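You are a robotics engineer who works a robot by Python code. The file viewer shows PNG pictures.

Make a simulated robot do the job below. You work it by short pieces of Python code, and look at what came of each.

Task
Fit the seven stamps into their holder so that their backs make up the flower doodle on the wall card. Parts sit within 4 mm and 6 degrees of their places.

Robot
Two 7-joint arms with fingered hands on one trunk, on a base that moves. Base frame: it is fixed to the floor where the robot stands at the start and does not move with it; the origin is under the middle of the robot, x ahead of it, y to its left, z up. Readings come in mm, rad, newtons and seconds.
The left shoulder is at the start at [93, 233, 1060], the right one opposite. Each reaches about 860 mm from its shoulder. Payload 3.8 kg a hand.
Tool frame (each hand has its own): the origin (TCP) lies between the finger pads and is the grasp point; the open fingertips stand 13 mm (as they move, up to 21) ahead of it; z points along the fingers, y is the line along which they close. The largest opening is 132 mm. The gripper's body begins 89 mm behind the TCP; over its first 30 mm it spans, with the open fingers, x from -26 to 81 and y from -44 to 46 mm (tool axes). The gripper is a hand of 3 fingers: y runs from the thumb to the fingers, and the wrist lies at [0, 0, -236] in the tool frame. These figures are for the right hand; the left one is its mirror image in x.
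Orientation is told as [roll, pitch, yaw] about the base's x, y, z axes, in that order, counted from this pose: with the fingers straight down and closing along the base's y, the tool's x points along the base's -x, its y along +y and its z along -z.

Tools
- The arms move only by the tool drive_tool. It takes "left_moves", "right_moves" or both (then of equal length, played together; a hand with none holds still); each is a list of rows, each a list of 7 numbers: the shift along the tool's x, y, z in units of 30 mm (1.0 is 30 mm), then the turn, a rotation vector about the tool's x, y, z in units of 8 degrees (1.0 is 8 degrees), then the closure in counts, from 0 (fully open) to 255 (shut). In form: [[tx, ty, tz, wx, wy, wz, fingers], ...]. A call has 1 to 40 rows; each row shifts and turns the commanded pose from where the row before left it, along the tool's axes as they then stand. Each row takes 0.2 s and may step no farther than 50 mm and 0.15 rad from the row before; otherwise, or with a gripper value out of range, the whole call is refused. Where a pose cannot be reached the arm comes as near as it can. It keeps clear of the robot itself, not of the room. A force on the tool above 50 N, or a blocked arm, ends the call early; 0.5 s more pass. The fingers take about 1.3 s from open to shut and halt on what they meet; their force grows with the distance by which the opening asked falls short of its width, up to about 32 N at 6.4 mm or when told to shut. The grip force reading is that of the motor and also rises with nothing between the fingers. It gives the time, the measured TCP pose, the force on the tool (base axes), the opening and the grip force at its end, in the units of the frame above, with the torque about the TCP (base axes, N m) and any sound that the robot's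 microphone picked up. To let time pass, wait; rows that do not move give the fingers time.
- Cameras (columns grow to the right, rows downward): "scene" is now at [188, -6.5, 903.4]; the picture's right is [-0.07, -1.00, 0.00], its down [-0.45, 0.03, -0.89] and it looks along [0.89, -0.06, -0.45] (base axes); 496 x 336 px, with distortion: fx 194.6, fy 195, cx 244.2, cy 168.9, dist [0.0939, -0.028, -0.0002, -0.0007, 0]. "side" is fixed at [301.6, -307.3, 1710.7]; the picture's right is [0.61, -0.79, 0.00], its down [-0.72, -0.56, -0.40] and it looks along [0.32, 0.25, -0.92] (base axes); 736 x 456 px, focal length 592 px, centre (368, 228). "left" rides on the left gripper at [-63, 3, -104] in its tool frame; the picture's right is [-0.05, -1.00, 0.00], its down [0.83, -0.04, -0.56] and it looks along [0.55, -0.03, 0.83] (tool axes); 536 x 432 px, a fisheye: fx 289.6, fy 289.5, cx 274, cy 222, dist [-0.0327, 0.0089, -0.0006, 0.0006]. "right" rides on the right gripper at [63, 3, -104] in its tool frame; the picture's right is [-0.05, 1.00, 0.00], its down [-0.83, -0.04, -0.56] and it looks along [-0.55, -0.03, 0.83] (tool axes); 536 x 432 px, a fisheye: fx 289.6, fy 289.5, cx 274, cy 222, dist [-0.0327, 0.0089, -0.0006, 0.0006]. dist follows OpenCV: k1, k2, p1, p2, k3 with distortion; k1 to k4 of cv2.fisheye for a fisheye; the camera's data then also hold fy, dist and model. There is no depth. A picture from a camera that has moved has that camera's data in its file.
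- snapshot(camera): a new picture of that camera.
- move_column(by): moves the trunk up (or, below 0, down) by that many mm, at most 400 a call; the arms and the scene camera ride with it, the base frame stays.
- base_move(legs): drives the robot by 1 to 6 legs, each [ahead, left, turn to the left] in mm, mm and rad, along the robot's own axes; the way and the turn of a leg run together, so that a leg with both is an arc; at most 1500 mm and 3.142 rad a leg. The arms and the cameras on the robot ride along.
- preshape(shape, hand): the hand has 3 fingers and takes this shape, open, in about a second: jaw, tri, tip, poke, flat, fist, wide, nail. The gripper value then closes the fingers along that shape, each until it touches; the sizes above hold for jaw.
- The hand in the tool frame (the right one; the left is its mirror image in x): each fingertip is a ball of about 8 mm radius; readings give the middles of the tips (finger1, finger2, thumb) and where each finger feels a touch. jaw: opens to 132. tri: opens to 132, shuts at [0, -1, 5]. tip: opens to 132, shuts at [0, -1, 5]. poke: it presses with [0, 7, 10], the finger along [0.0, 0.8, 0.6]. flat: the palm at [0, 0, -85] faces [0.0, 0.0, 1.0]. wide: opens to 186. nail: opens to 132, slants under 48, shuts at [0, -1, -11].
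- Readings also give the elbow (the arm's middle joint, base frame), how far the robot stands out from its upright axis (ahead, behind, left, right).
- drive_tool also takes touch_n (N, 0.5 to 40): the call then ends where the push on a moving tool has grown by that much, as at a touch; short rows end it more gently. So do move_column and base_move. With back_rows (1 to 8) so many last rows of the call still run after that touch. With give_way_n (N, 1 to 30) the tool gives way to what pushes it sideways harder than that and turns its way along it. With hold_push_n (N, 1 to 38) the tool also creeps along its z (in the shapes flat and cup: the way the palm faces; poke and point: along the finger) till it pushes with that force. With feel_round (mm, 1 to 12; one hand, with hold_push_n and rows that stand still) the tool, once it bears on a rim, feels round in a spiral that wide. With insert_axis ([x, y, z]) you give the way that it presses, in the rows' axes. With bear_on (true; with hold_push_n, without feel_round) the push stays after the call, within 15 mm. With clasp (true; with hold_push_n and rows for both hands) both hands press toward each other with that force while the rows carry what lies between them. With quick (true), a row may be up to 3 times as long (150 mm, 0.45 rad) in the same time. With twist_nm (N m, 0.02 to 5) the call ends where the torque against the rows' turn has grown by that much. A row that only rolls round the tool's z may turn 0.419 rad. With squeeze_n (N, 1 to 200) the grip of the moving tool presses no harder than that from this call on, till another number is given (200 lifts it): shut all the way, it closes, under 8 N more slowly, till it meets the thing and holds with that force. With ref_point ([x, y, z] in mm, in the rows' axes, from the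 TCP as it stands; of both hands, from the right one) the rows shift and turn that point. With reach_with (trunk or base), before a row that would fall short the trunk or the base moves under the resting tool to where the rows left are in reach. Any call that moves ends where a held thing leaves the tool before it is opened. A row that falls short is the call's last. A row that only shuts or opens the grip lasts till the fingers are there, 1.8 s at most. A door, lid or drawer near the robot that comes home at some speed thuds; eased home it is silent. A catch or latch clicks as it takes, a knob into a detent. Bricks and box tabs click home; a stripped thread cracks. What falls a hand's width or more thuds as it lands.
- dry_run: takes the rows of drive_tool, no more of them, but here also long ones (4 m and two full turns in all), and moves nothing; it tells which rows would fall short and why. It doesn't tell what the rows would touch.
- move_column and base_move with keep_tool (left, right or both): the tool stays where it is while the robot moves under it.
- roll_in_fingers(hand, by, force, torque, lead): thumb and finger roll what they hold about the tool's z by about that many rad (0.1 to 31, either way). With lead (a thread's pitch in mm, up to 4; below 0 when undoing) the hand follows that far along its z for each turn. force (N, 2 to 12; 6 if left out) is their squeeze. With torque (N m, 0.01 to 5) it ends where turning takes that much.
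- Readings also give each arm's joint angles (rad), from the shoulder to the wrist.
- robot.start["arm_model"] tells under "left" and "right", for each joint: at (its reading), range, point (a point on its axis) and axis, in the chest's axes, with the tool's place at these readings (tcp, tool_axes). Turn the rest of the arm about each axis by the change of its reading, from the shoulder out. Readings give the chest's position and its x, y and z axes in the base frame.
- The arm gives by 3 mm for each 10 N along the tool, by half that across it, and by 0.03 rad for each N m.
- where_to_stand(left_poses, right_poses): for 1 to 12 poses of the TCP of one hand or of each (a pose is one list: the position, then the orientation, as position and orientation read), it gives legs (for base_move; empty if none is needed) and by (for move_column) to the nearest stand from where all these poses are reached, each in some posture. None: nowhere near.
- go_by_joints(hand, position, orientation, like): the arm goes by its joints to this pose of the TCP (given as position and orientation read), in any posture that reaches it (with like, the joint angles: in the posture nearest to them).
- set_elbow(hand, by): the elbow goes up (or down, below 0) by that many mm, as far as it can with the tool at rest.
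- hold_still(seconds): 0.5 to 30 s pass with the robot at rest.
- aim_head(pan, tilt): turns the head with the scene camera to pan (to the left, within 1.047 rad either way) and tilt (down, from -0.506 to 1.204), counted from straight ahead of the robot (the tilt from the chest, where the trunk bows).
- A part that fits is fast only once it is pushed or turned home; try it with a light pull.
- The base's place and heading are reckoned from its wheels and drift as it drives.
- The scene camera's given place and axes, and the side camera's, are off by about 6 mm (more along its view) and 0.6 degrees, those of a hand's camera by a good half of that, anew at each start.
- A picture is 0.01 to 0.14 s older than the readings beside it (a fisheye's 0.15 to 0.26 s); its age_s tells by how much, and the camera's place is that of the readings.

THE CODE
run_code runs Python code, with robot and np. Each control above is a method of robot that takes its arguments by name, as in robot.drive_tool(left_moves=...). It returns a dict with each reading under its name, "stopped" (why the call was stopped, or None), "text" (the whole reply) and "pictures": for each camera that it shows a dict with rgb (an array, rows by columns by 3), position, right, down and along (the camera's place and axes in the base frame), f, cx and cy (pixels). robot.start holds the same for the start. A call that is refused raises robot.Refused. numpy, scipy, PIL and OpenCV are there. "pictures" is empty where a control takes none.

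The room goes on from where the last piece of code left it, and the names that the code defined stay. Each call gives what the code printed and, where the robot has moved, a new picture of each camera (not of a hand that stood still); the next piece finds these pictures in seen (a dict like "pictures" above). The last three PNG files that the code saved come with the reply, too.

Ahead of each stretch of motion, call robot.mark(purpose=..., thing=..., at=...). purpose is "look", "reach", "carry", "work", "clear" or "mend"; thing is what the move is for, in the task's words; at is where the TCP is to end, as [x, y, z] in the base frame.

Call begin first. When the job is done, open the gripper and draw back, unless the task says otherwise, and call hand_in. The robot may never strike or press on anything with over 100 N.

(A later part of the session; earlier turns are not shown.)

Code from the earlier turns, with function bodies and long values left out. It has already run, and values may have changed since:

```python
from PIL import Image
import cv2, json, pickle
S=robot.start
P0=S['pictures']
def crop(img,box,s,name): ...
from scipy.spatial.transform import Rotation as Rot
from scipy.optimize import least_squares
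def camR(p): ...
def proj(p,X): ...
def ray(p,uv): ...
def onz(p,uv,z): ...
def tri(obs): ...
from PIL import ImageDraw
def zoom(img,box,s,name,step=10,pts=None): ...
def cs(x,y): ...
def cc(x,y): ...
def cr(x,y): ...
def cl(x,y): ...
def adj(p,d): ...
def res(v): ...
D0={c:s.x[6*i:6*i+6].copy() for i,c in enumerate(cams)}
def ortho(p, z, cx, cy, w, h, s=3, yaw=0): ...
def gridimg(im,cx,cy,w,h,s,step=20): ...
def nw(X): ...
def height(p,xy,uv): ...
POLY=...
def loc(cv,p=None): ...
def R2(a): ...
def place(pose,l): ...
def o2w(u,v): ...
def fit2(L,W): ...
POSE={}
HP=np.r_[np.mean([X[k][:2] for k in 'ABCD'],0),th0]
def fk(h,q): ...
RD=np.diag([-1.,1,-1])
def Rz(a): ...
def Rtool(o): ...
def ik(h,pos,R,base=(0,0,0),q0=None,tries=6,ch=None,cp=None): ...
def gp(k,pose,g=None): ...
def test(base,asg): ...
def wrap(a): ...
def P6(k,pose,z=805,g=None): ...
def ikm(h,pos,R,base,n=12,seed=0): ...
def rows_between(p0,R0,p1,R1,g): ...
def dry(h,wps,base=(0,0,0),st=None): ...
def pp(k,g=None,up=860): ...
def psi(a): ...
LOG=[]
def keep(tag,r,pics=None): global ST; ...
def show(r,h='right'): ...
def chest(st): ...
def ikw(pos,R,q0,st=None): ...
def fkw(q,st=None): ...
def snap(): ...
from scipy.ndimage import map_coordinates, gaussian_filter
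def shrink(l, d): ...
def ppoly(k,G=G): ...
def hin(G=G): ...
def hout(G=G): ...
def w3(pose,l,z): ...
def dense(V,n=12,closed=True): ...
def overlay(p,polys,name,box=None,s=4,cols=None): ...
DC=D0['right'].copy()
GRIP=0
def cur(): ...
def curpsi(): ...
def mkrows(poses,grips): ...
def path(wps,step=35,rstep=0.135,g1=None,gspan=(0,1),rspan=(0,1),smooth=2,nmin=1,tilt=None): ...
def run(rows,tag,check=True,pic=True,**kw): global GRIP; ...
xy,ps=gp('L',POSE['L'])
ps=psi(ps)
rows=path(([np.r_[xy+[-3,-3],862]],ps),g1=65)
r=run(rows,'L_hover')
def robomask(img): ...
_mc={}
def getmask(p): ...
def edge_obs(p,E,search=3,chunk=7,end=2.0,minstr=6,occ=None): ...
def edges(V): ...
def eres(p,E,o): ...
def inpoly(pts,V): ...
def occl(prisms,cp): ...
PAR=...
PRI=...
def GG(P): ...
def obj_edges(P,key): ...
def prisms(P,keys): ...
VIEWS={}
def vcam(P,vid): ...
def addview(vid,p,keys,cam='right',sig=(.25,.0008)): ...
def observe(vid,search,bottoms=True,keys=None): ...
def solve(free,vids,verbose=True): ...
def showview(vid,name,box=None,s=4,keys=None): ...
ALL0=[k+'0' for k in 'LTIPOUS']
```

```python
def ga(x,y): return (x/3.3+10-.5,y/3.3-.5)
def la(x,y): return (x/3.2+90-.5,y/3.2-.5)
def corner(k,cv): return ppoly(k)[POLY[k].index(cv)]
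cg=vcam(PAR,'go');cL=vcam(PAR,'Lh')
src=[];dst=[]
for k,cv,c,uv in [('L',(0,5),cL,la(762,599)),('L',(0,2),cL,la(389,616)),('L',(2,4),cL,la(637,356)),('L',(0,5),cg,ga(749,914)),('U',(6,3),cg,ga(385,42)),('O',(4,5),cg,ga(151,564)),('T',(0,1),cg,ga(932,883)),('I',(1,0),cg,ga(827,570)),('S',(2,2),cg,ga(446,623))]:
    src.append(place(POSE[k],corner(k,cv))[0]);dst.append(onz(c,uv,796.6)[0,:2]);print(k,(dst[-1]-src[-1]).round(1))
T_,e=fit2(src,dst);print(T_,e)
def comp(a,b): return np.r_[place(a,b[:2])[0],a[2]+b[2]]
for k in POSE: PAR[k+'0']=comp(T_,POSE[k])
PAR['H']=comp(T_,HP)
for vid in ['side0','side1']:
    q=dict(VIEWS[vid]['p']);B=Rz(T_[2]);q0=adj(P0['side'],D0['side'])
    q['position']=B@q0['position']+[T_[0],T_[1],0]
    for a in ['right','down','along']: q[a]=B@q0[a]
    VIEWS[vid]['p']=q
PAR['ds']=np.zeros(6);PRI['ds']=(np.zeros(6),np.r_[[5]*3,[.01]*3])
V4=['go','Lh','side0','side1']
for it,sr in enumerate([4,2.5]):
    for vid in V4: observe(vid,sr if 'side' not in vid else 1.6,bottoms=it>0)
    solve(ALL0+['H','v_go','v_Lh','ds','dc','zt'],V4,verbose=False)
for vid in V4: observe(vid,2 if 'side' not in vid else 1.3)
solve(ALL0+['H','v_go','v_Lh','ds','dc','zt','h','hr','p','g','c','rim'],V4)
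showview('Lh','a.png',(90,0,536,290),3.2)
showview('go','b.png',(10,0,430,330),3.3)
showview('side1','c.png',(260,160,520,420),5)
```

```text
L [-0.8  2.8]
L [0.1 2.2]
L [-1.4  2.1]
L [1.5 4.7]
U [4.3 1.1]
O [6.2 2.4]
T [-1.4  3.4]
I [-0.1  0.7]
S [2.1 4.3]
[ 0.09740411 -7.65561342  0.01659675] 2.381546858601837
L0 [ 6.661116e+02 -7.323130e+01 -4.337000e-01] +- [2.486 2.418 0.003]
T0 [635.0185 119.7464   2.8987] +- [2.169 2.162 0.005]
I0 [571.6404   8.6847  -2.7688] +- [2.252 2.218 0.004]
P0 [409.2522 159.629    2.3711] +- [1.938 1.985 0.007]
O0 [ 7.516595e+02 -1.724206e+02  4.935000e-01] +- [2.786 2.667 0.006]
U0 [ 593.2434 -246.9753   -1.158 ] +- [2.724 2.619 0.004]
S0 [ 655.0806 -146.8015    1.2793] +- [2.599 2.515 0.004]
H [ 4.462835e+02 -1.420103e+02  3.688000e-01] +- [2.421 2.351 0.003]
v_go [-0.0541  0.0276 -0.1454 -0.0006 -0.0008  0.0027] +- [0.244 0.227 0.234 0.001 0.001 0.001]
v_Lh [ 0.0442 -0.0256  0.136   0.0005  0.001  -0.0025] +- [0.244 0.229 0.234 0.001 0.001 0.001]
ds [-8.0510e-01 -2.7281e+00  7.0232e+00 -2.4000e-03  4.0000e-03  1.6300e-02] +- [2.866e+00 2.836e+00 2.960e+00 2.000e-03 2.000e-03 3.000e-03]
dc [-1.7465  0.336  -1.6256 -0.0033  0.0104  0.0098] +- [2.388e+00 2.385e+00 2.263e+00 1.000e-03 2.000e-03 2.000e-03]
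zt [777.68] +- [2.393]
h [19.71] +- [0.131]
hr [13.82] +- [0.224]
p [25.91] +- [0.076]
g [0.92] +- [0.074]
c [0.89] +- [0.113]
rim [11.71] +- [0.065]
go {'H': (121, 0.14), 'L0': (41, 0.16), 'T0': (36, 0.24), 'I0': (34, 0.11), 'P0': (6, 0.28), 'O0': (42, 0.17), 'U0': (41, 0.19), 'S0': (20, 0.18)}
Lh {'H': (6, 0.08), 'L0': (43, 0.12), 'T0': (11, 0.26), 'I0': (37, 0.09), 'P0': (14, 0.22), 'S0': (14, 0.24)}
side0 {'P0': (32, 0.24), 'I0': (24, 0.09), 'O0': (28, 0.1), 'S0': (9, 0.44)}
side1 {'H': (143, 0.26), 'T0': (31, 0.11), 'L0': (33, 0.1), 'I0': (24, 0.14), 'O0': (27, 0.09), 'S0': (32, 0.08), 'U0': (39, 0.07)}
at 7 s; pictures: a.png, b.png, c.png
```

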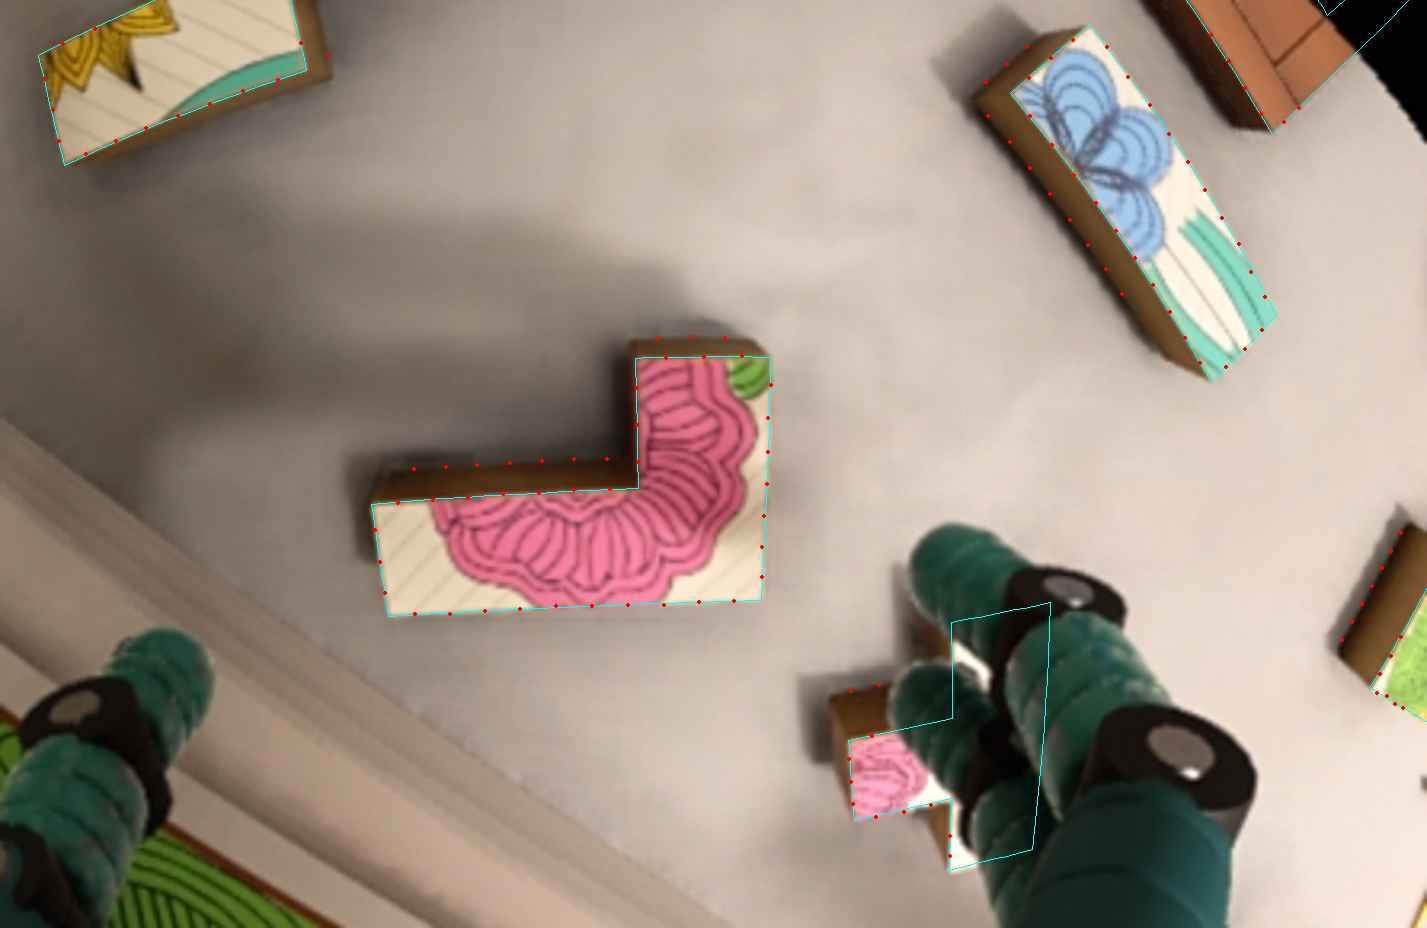

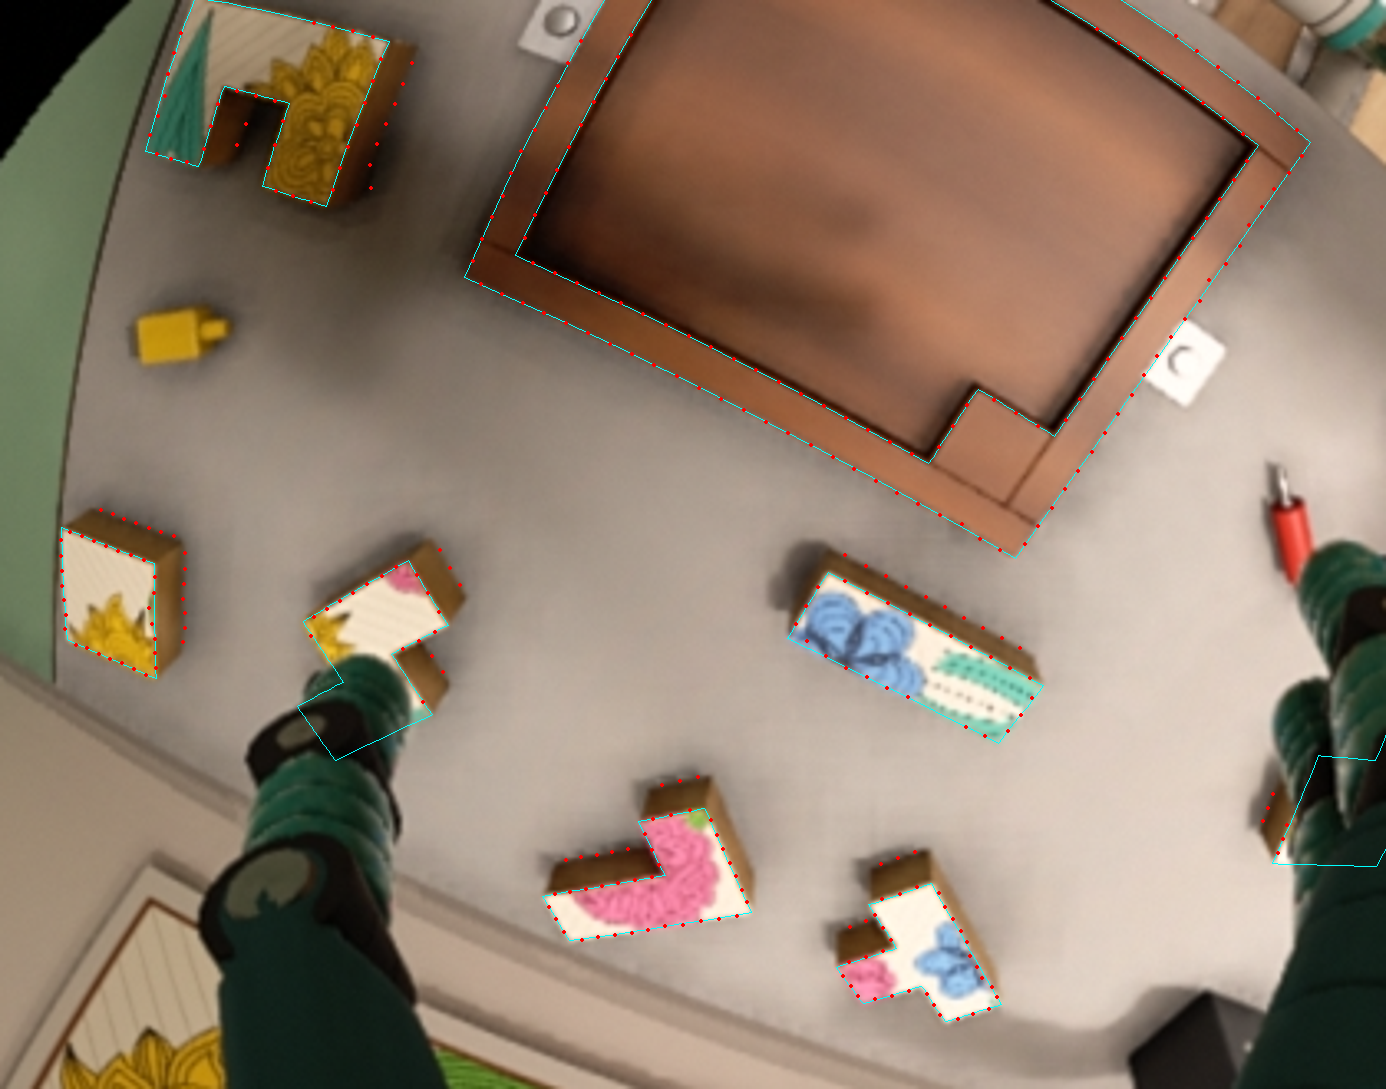

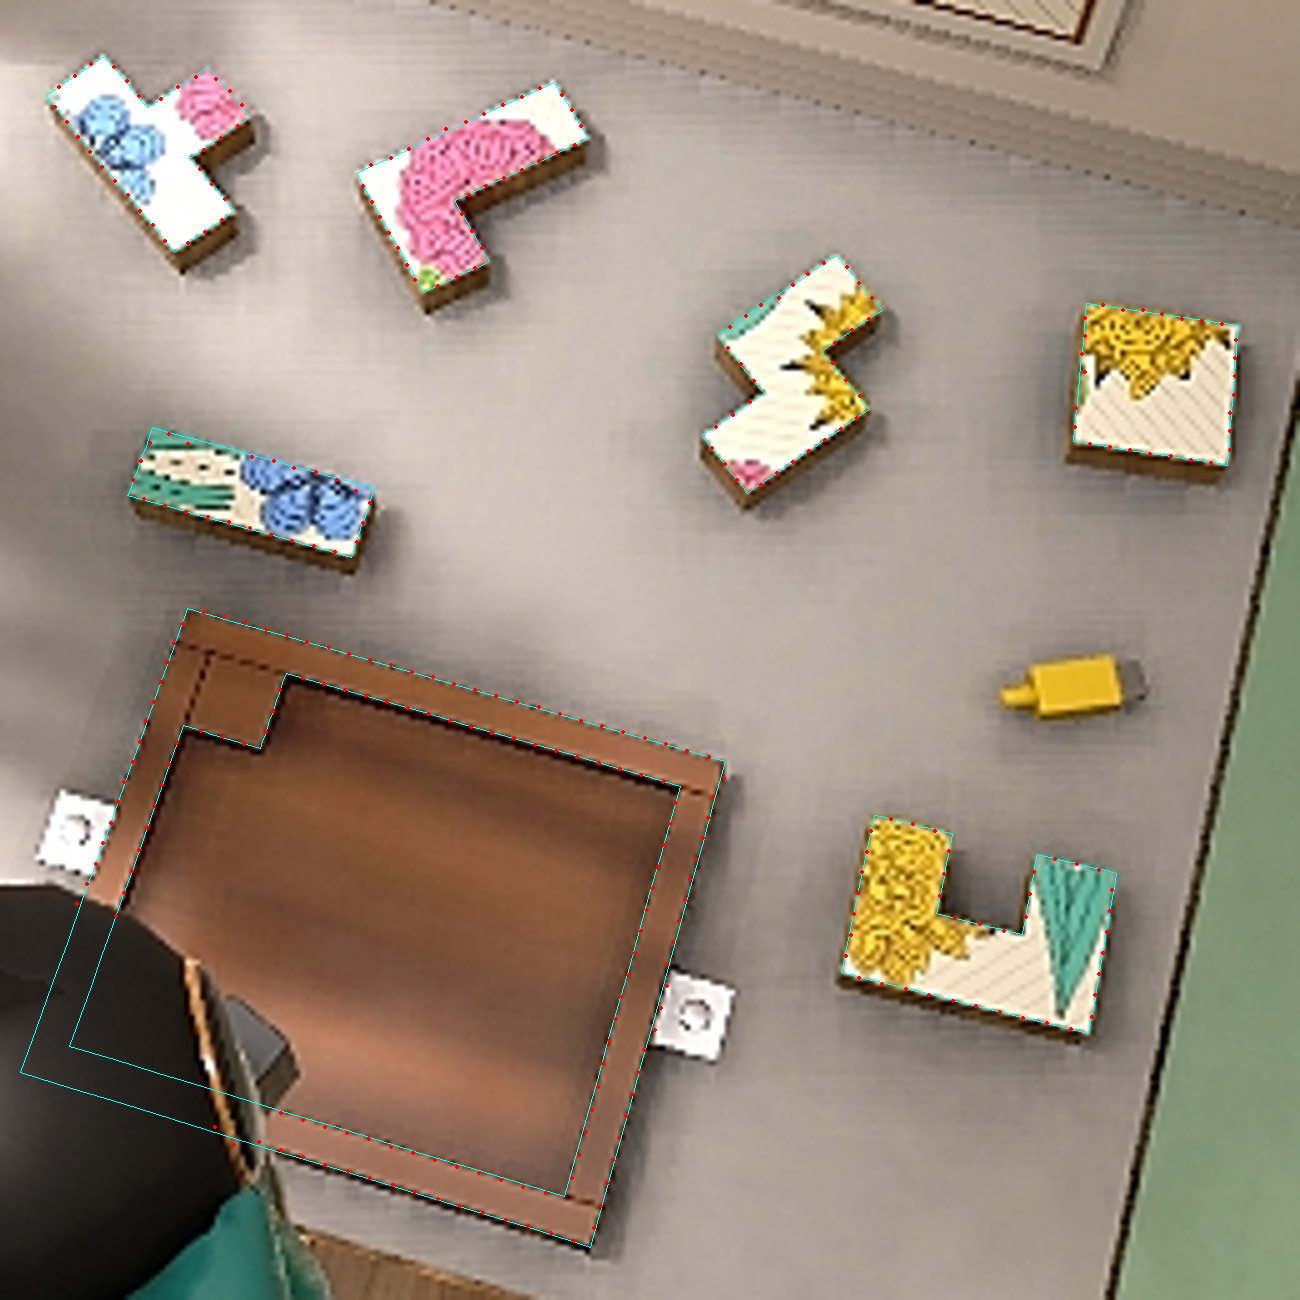

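```python
def tips_w(st):
    return np.array(st['right_position'])+np.array(st['right_fingertips'])@Rtool(st['right_orientation']).T
def ballring(c,ctr,r=8,n=48):
    d=ctr-c['position'];L=np.linalg.norm(d);d/=L;a=np.cross(d,c['down']);a/=np.linalg.norm(a);b=np.cross(d,a)
    t=np.linspace(0,2*np.pi,n,endpoint=False);rr=r*np.sqrt(1-(r/L)**2)
    return ctr-d*r*r/L+rr*(np.cos(t)[:,None]*a+np.sin(t)[:,None]*b)
def showtips(i,name,box=(100,140,440,270),s=4.4):
    tag,st,pics=LOG[i];c=adj(pics['right'],PAR['dc'])
    overlay(c,[ballring(c,t) for t in tips_w(st)],name,box,s)
showtips(-1,'a.png');showtips(-2,'b.png',(90,140,450,270),4.2)
for i in (-1,-2):
    tag,st,pics=LOG[i];Rr=Rtool(st['right_orientation']);p=pics['right']
    print(Rr.T@(p['position']-st['right_position']),(camR(p)@Rr).round(4))
```

```text
[  62.60940568    4.41838632 -102.50902488] [[-0.053   0.9986  0.0018]
 [-0.8303 -0.043  -0.5557]
 [-0.5549 -0.0309  0.8314]]
[  61.70616374    3.0319519  -103.56802897] [[-5.210e-02  9.986e-01 -6.000e-04]
 [-8.318e-01 -4.370e-02 -5.533e-01]
 [-5.526e-01 -2.840e-02  8.330e-01]]
at 7 s; pictures: a.png, b.png
```

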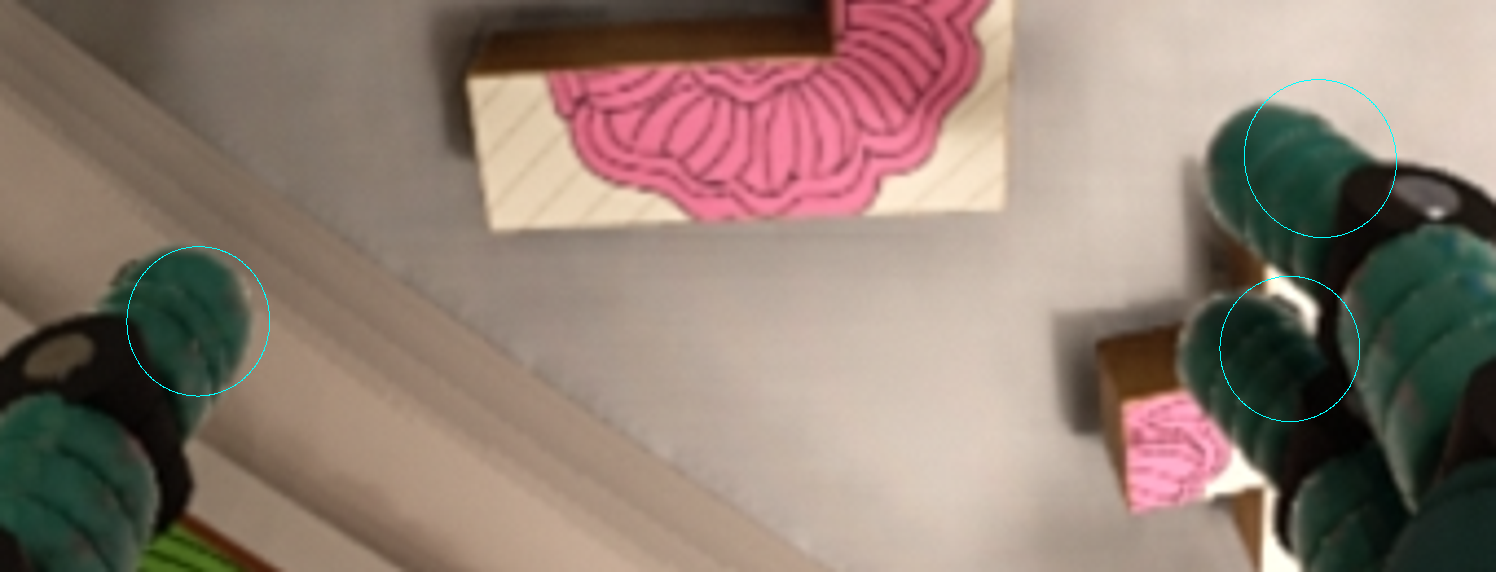

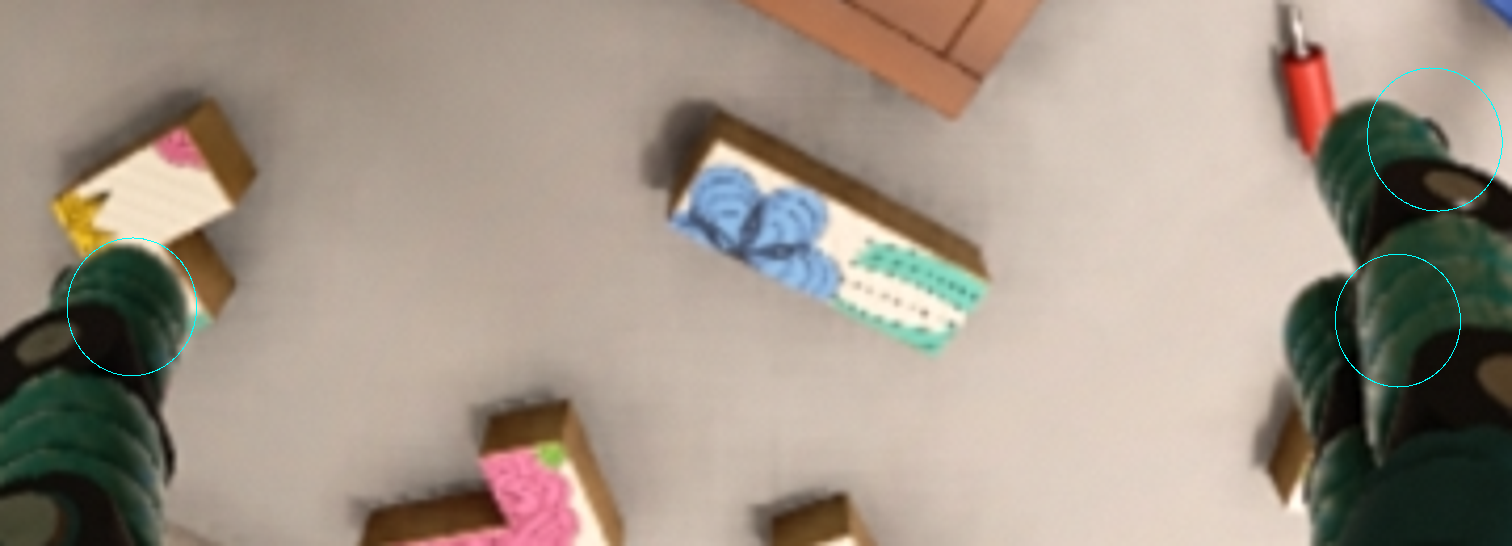

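```python
sn=robot.snapshot(camera='right');print({k:v for k,v in sn.items() if k.startswith('right_')}); print(sn['pictures']['right']['position'],LOG[-1][2]['right']['position'])
CAMT=np.array([63,3,-104.]);
print(camR(P0['right'])@Rtool(S['right_orientation']), Rtool(S['right_orientation']).T@(P0['right']['position']-S['right_position']))
def tiparc(img,c0,r0,a0,span=65):
    out=[]
    for a in np.radians(np.arange(a0-span,a0+span+1,10)):
        d=np.array([np.cos(a),-np.sin(a)]);ts=np.arange(r0-4,r0+4,.25);Q=np.array(c0)+ts[:,None]*d
        v=map_coordinates(img[...,0].astype(float),[Q[:,1],Q[:,0]],order=1);g=gaussian_filter(v[4:]-v[:-4],1);k=g.argmax()
        if g[k]>20: out.append(np.array(c0)+ts[k+2]*d)
    return np.array(out)
TIPOBS=[]
for i,box,s,L_ in [(-1,(100,140),4.4,[(1275,168,66,140),(1240,357,62,140),(185,312,63,35)]),(-2,(90,140),4.2,[(1378,162,61,130),(1343,333,57,160),(127,305,58,50)])]:
    tag,st,pics=LOG[i]
    for j,(x,y,rr,a0) in enumerate(L_):
        pts=tiparc(pics['right']['rgb'],(x/s+box[0]-.5,y/s+box[1]-.5),rr/s,a0,55);TIPOBS.append((np.array(st['right_fingertips'][j]),pts))
Rc=camR(P0['right'])@Rtool(S['right_orientation'])
CT=dict(P0['right']);CT['position']=CAMT;CT['right'],CT['down'],CT['along']=Rc
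def tipres(dc,rad):
    c=adj(CT,dc);r=[]
    for t,pts in TIPOBS:
        d=ray(c,pts);r.append(np.linalg.norm(np.cross(t-c['position'],d),axis=1)-rad)
    return np.concatenate(r)
s=least_squares(lambda x:np.r_[tipres(np.r_[x[:3],PAR['dc'][3:]],x[3])/.4,x[:3]/3.3],[0,0,0,7.5]);print(s.x,np.abs(s.fun).mean(),len(s.fun))
```

```text
{}
[634.4 -67.9 963.3] [634.4 -67.9 963.3]
[[-0.05301431  0.99859305 -0.00118622]
 [-0.8305158  -0.04475077 -0.55519444]
 [-0.5544664  -0.02844808  0.83171974]] [  63.5           3.29649832 -103.50334825]
[ 2.33487564 -0.57393926 -6.53985466  7.44139509] 1.8601688112409416 72
at 7 s; pictures: none, as the robot has not moved
```

```python
Rc=np.array([[-0.0527,0.9986,0],[-0.8308,-0.0438,-0.5547],[-0.5540,-0.0292,0.8320]]);U_,_,V_=np.linalg.svd(Rc);Rc=U_@V_
CT['right'],CT['down'],CT['along']=Rc
PRI['dc']=(np.array([2.5,0.3,-3,0,0,0]),np.r_[1,1.3,2,[.006]*3])
for v in ['go','Lh']: PRI['v_'+v]=(np.zeros(6),np.r_[[.6]*3,[.002]*3])
PRI['p']=(26,.05)
for vid in V4: observe(vid,2 if 'side' not in vid else 1.3)
np.set_printoptions(suppress=True,linewidth=160)
solve(ALL0+['H','v_go','v_Lh','ds','dc','zt','h','hr','p','g','c','rim'],V4)
def toolpose(vid):
    c=vcam(PAR,vid);m=adj(CT,PAR['dc']);Rt=camR(c).T@camR(m);return c['position']-Rt@m['position'],Rt
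VP=None
def cur():
    if VP is not None and VP[0] is ST: return VP[1].copy(),VP[2].copy()
    p=LOG[-1][2].get('right')
    if p is not None:
        Rt=camR(p).T@Rc;return p['position']-Rt@CAMT,Rt
    return np.array(ST['right_position'],float),Rtool(ST['right_orientation'])
def curpsi():
    R=cur()[1];return (np.arctan2(R[1,1],R[0,1])-np.pi/2)%(2*np.pi)
def usevis(vid):
    global VP
    VP=(ST,*toolpose(vid))
usevis('Lh');print(cur(),np.degrees(curpsi()))
xy,ps=gp('L',PAR['L0']);print(xy,np.degrees(psi(ps)))
```

```text
L0 [662.7268 -72.356   -0.4323] +- [1.227 1.495 0.004]
T0 [631.4358 120.9379   2.899 ] +- [1.349 1.521 0.005]
I0 [568.0351   9.6462  -2.7684] +- [1.204 1.404 0.004]
P0 [405.2428 160.6897   2.3699] +- [1.424 1.519 0.007]
O0 [ 748.4646 -171.685     0.4939] +- [1.393 1.661 0.006]
U0 [ 589.7126 -246.414    -1.1573] +- [1.376 1.468 0.005]
S0 [ 651.7485 -146.0457    1.2806] +- [1.265 1.483 0.005]
H [ 442.4408 -141.3       0.3691] +- [1.236 1.373 0.004]
v_go [-0.1686 -0.4886 -0.5781 -0.0015 -0.0007  0.004 ] +- [0.523 0.478 0.472 0.002 0.001 0.001]
v_Lh [-0.0324  0.4607  0.5549  0.0012  0.0018 -0.0031] +- [0.522 0.488 0.477 0.002 0.002 0.001]
ds [-4.5309 -1.0508  3.5488 -0.0024  0.0049  0.0157] +- [2.174 2.234 2.257 0.002 0.002 0.003]
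dc [ 1.9419  0.1607 -3.2349 -0.002   0.01    0.0085] +- [0.964 1.225 1.708 0.002 0.002 0.003]
zt [778.37] +- [1.67]
h [19.83] +- [0.127]
hr [13.93] +- [0.233]
p [25.98] +- [0.045]
g [0.96] +- [0.07]
c [0.84] +- [0.111]
rim [11.7] +- [0.064]
go {'H': (121, 0.14), 'L0': (41, 0.19), 'T0': (36, 0.21), 'I0': (34, 0.13), 'P0': (6, 0.33), 'O0': (42, 0.17), 'U0': (40, 0.19), 'S0': (20, 0.13)}
Lh {'H': (6, 0.12), 'L0': (43, 0.11), 'T0': (11, 0.19), 'I0': (37, 0.08), 'P0': (14, 0.25), 'S0': (14, 0.1)}
side0 {'P0': (32, 0.22), 'I0': (24, 0.09), 'O0': (28, 0.11), 'S0': (9, 0.47)}
side1 {'H': (143, 0.24), 'T0': (31, 0.12), 'L0': (33, 0.09), 'I0': (24, 0.12), 'O0': (27, 0.11), 'S0': (32, 0.06), 'U0': (39, 0.05)}
(array([662.39337979, -10.76236332, 859.00867724]), array([[-0.40368579, -0.91488397, -0.00501007],
       [-0.914897  ,  0.40368615,  0.00098254],
       [ 0.00112359,  0.00498034, -0.99998697]])) 66.19086551916135
[664.6108756   -6.22009907] 65.22874702944512
at 7 s; pictures: none, as the robot has not moved
```

```python
robot.mark(purpose='reach',thing='L-shaped stamp (pink flower)',at=[float(xy[0]),float(xy[1]),798])
rows=path(([np.r_[xy,825],np.r_[xy,798]],psi(ps)),step=18,g1=80)
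r=run(rows,'L_down')
```

```text
stopped None
  position [664.3, -3.7, 801.1]
  orientation [0.0, 0.003, 1.135]
  contact_force [-0.8, 0.1, 0.2]
  wrist_torque [0.02, -0.02, 0.0]
  opening 91.3
  finger_force 0.0
  fingertips [[12.2, 52.0, 4.7], [-11.3, 52.4, 5.3], [0.4, -55.0, 3.8]]
  joint angles [1.801, 0.991, -1.129, 1.052, -1.644, 1.592, 1.389]
  elbow [470.4, -229.8, 1032.8]
at 8 s; pictures: scene, right, side
```

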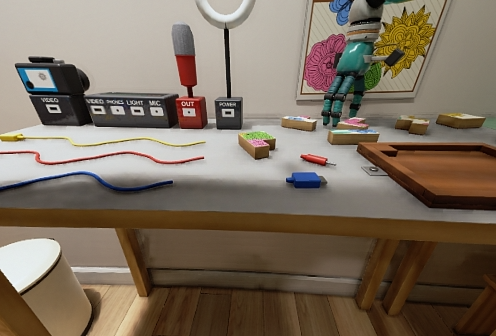

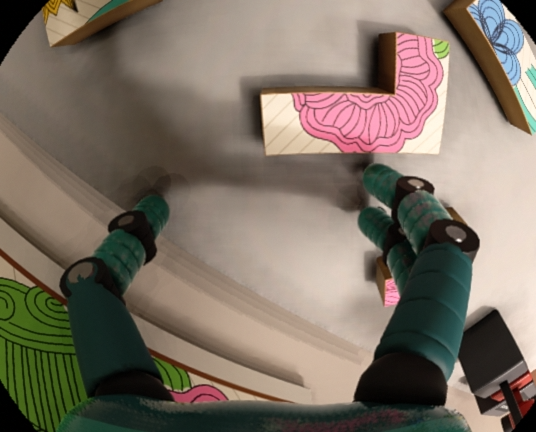

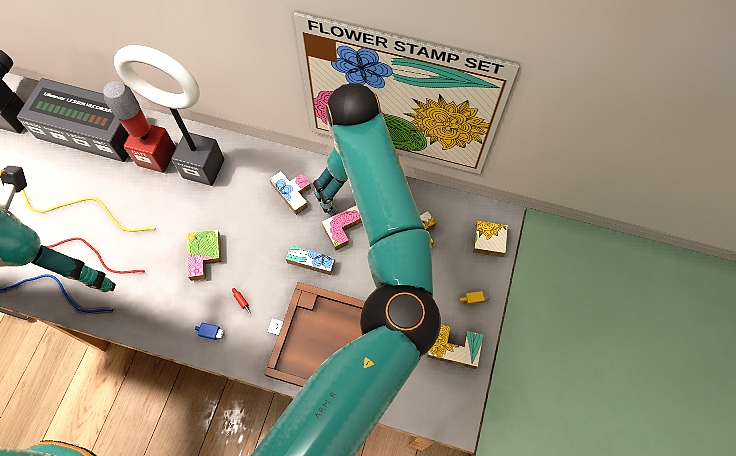

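```python
print(ST['text'])
pn=LOG[-1][2]['right'];c=adj(pn,PAR['dc']);ztop=PAR['zt'][0]+PAR['h'][0]
d={(0,2):(266,154.5),(1,2):(260.5,94),(1,4):(395,93),(2,4):(397,33),(2,5):(449,38),(0,5):(439,153)}
Lnew,e=fit2([corner('L',cv) for cv in d],onz(c,list(d.values()),ztop)[:,:2]);print(Lnew,e,PAR['L0'])
PAR['L0b']=Lnew
addview('Ld',pn,['L0b','T0','I0','S0'],sig=(.6,.002))
q=dict(VIEWS['side1']['p']);q['rgb']=seen['side']['rgb']
addview('side2',q,['L0b','P0','I0','O0'],cam='side')
for sr in (4,2):
    observe('Ld',sr);observe('side2',1.5)
    solve(['L0b','v_Ld'],['Ld','side2'],verbose=sr==2)
showview('Ld','a.png',(0,0,536,330),2.7);showview('side2','b.png',(170,150,530,420),4,keys=['L0b','P0','I0','O0','T0','U0','H'])
print(gp('L',PAR['L0b']),gp('L',PAR['L0']))
```

```text
clock: 8.0
left_position: [253.3, 153.3, 1017.2]
left_orientation: [0.0, 0.0, 0.494]
left_contact_force: [0.5, 0.2, -0.9]
left_wrist_torque: [0.0, -0.01, -0.02]
left_opening: 131.7
left_finger_force: 0.1
left_shape: jaw
left_fingertips: [[-12.0, 73.6, 5.8], [11.7, 73.9, 4.5], [0.2, -75.7, 3.6]]
left_joint angles: [2.267, 0.908, -0.986, 2.004, -1.105, 1.843, 0.147]
left_elbow: [132.7, 411.9, 1161.9]
right_position: [664.3, -3.7, 801.1]
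right_orientation: [0.0, 0.003, 1.135]
right_contact_force: [-0.8, 0.1, 0.2]
right_wrist_torque: [0.02, -0.02, 0.0]
right_opening: 91.3
right_finger_force: 0.0
right_shape: jaw
right_fingertips: [[12.2, 52.0, 4.7], [-11.3, 52.4, 5.3], [0.4, -55.0, 3.8]]
right_joint angles: [1.801, 0.991, -1.129, 1.052, -1.644, 1.592, 1.389]
right_elbow: [470.4, -229.8, 1032.8]
right joints allow a turn about the tool's z of: [1.571, -4.363]
trunk travel left (down, up): [-350.0, 132.0]
robot x, y, heading: [-49.9, -63.8, 0.495]
stands out: [711.0, 280.0, 399.0, 457.0]
chest position: [-6.7, -42.3, 1048.2]
chest axes: [[0.7686, 0.4145, -0.4872], [-0.4747, 0.8802, 0.0], [0.4288, 0.2312, 0.8733]]
head pan, tilt: [-0.068, 0.464]
[610.15630917 -91.897538    -0.42918987] 1.2861308852506852 [662.72680749 -72.35598863  -0.43233992]
L0b [612.5572 -91.3142  -0.434 ] +- [0.167 0.114 0.002]
v_Ld [-1.7605  1.3878 -0.006  -0.0024 -0.0013 -0.0028] +- [0.213 0.214 0.13  0.001 0.001 0.001]
Ld {'L0b': (40, 0.07), 'T0': (6, 0.13), 'I0': (19, 0.09), 'S0': (11, 0.19)}
side2 {'L0b': (32, 0.15), 'P0': (33, 0.21), 'I0': (24, 0.08), 'O0': (28, 0.1)}
(array([614.55172198, -25.18156156]), np.float64(1.1367857880899845)) (array([664.6108756 ,  -6.22009907]), np.float64(1.1384564026142878))
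at 8 s; pictures: a.png, b.png
```

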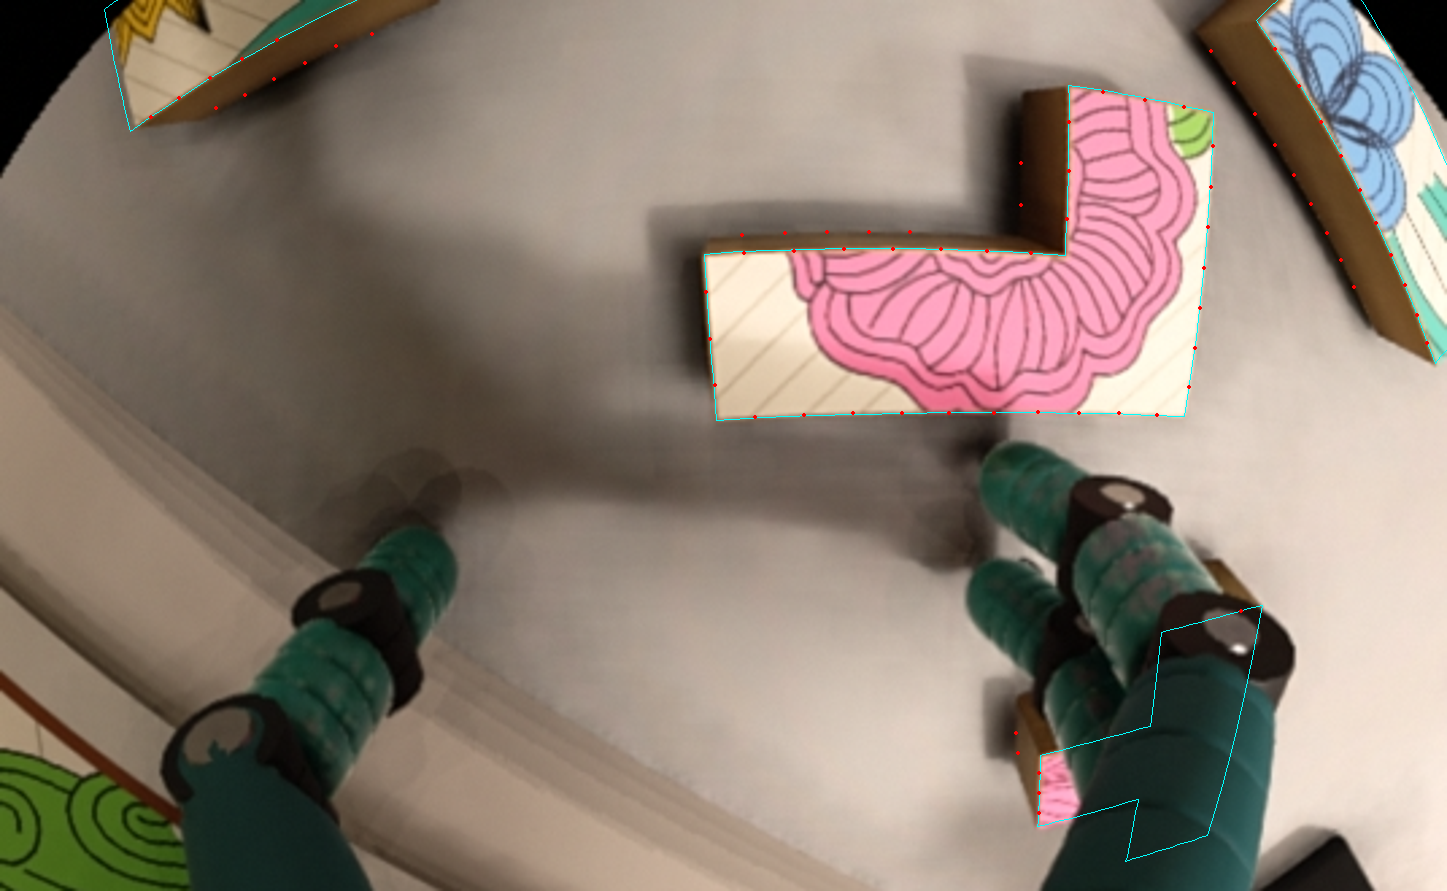

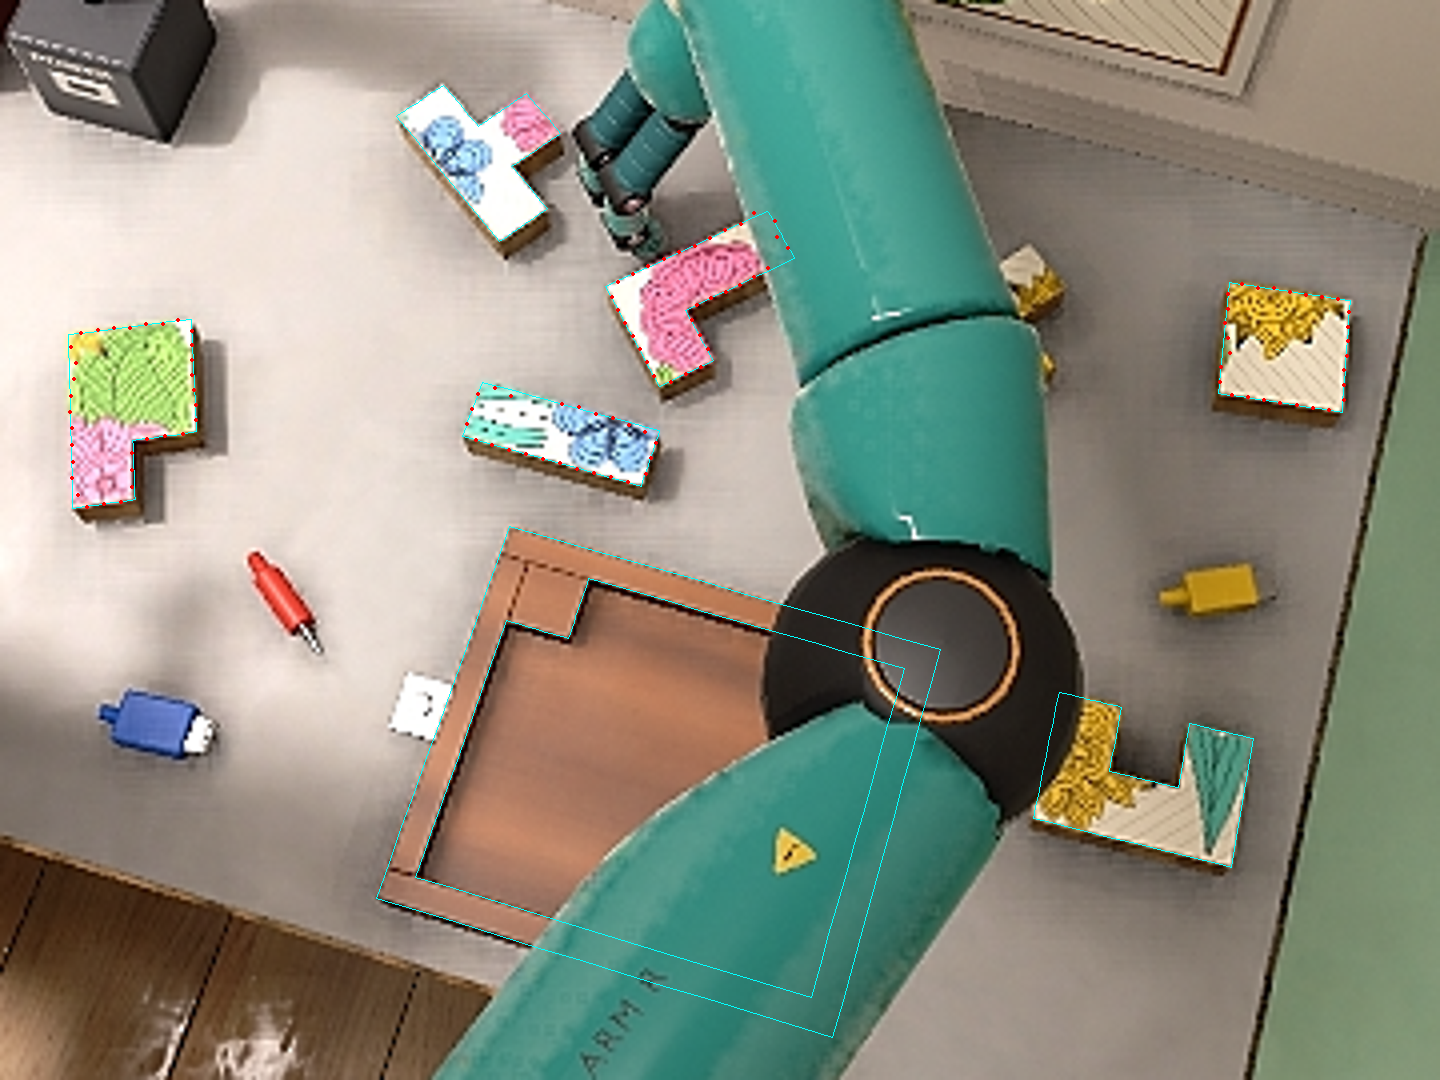

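```python
usevis('Ld');p,R=cur();print(p,np.degrees(curpsi()),R[:,2])
xy,ps=gp('L',PAR['L0b']);zg=PAR['zt'][0]+PAR['h'][0]-0.3
robot.mark(purpose='mend',thing='L-shaped stamp (pink flower), which has shifted',at=[float(xy[0]),float(xy[1]),float(zg)])
rows=path(([np.r_[p[:2],832],np.r_[xy,832],np.r_[xy,zg]],psi(ps)),step=13)
print(len(rows));r=run(rows,'L_down2')
def track(vid,keys,free=(),srs=(6,3,2),verbose=True,sig=(1.,.003)):
    addview(vid,LOG[-1][2]['right'],keys,sig=sig)
    for sr in srs:
        observe(vid,sr,bottoms=sr<4);solve(list(free)+['v_'+vid],[vid],verbose=verbose and sr==srs[-1])
    usevis(vid)
track('Ld2',['L0b','I0','T0'])
print(cur(),np.degrees(curpsi()),xy,zg)
showview('Ld2','a.png',(60,20,536,330),3)
```

```text
[667.17507221  -4.65923824 799.62156458] 65.10075624376914 [ 0.00111324 -0.00123876 -0.99999861]
9
stopped None
  position [611.7, -25.6, 797.7]
  orientation [0.0, 0.003, 1.135]
  contact_force [0.0, 0.3, -0.7]
  wrist_torque [0.02, 0.02, 0.0]
  opening 91.3
  finger_force 0.1
  fingertips [[12.2, 52.0, 4.7], [-11.3, 52.4, 5.3], [0.4, -55.0, 3.8]]
  joint angles [1.716, 1.147, -1.098, 1.417, -1.618, 1.581, 1.588]
  elbow [463.8, -284.8, 1033.0]
v_Ld2 [-0.3662  1.4416  0.6646  0.0007 -0.0006 -0.0058] +- [0.217 0.163 0.087 0.001 0.001 0.001]
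Ld2 {'L0b': (30, 0.25), 'I0': (35, 0.13), 'T0': (28, 0.22)}
(array([613.28603425, -23.78584762, 796.50911607]), array([[-0.41861169, -0.90816289,  0.00210144],
       [-0.90815654,  0.41859635, -0.00536716],
       [ 0.0039946 , -0.00415519, -0.99998339]])) 65.25377137861818 [614.55172198 -25.18156156] 797.899898376342
at 10 s; pictures: scene, right, side, a.png
```

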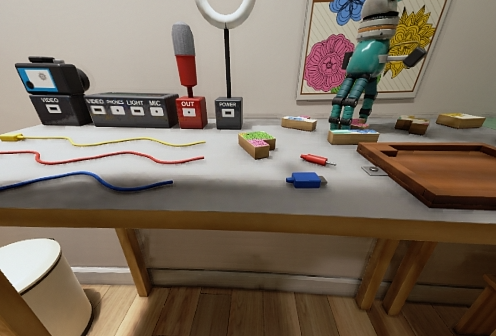

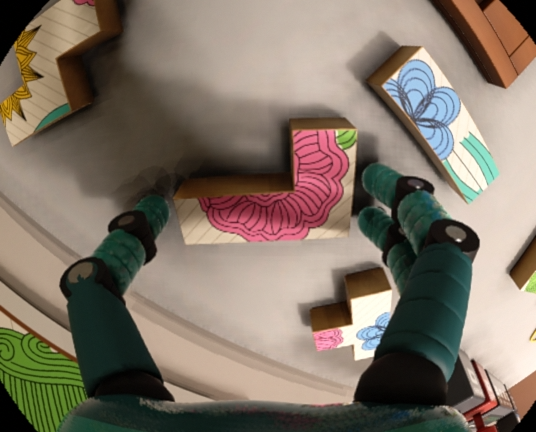

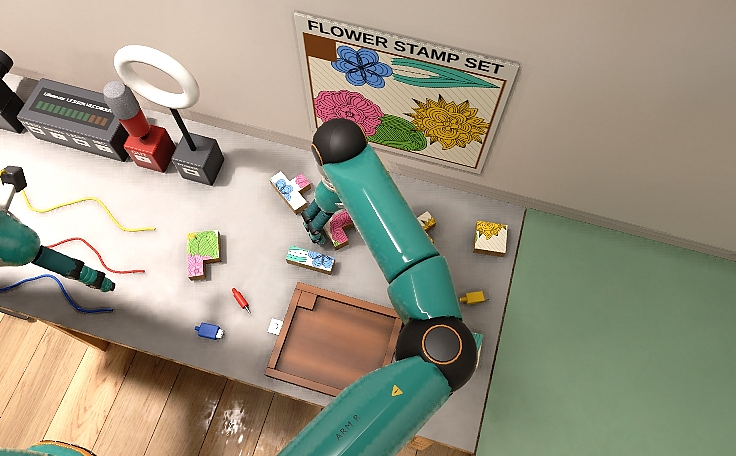

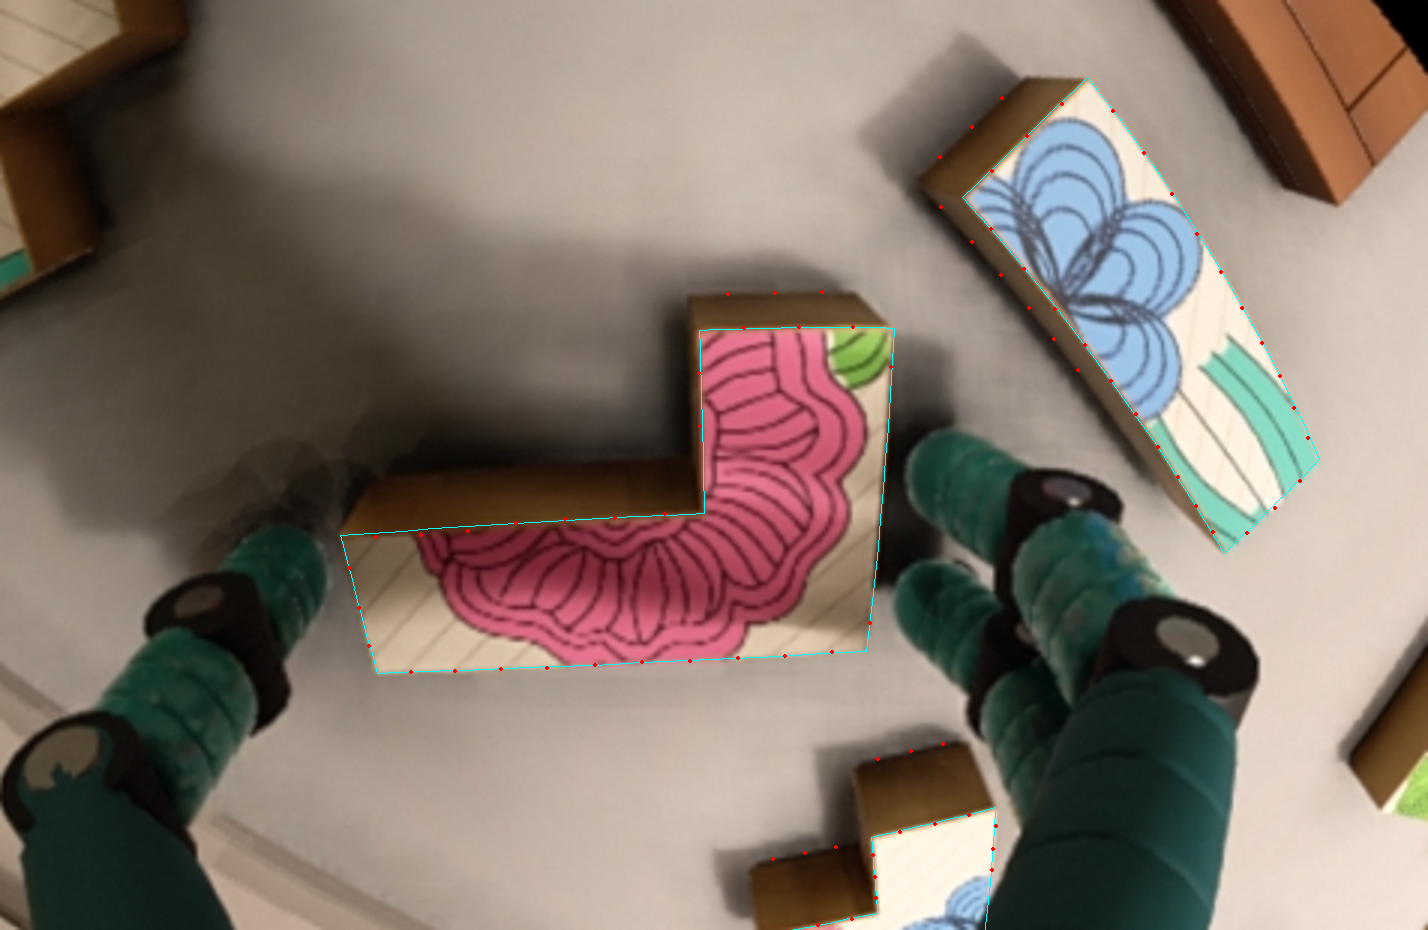

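```python
robot.mark(purpose='reach',thing='L-shaped stamp (pink flower)',at=[614,-25,797])
r=run([[0,0,0,0,0,0,255]],'L_grip',check=False,squeeze_n=12)
print([l for l in r['text'].split('\n') if l.startswith('right')][7:])
```

```text
stopped None
  position [612.0, -25.8, 797.8]
  orientation [0.0, 0.003, 1.135]
  contact_force [0.4, 0.3, -0.1]
  wrist_torque [-0.02, 0.0, 0.03]
  opening 72.0
  finger_force 12.0
  fingertips [[11.8, 42.2, 4.5], [-12.3, 41.4, 5.0], [-0.3, -47.2, 3.4]]
  joint angles [1.716, 1.147, -1.098, 1.417, -1.618, 1.581, 1.588]
  elbow [464.1, -284.8, 1034.0]
  > right_touch: [[11.9, 36.9, 4.8], [-11.5, 36.2, 4.9], [0.4, -41.3, 3.8]]
['right_shape: jaw', 'right_fingertips: [[11.8, 42.2, 4.5], [-12.3, 41.4, 5.0], [-0.3, -47.2, 3.4]]', 'right_touch: [[11.9, 36.9, 4.8], [-11.5, 36.2, 4.9], [0.4, -41.3, 3.8]]', 'right_joint angles: [1.716, 1.147, -1.098, 1.417, -1.618, 1.581, 1.588]', 'right_elbow: [464.1, -284.8, 1034.0]', "right joints allow a turn about the tool's z of: [1.396, -4.538]"]
at 12 s; pictures: scene, right, side
```

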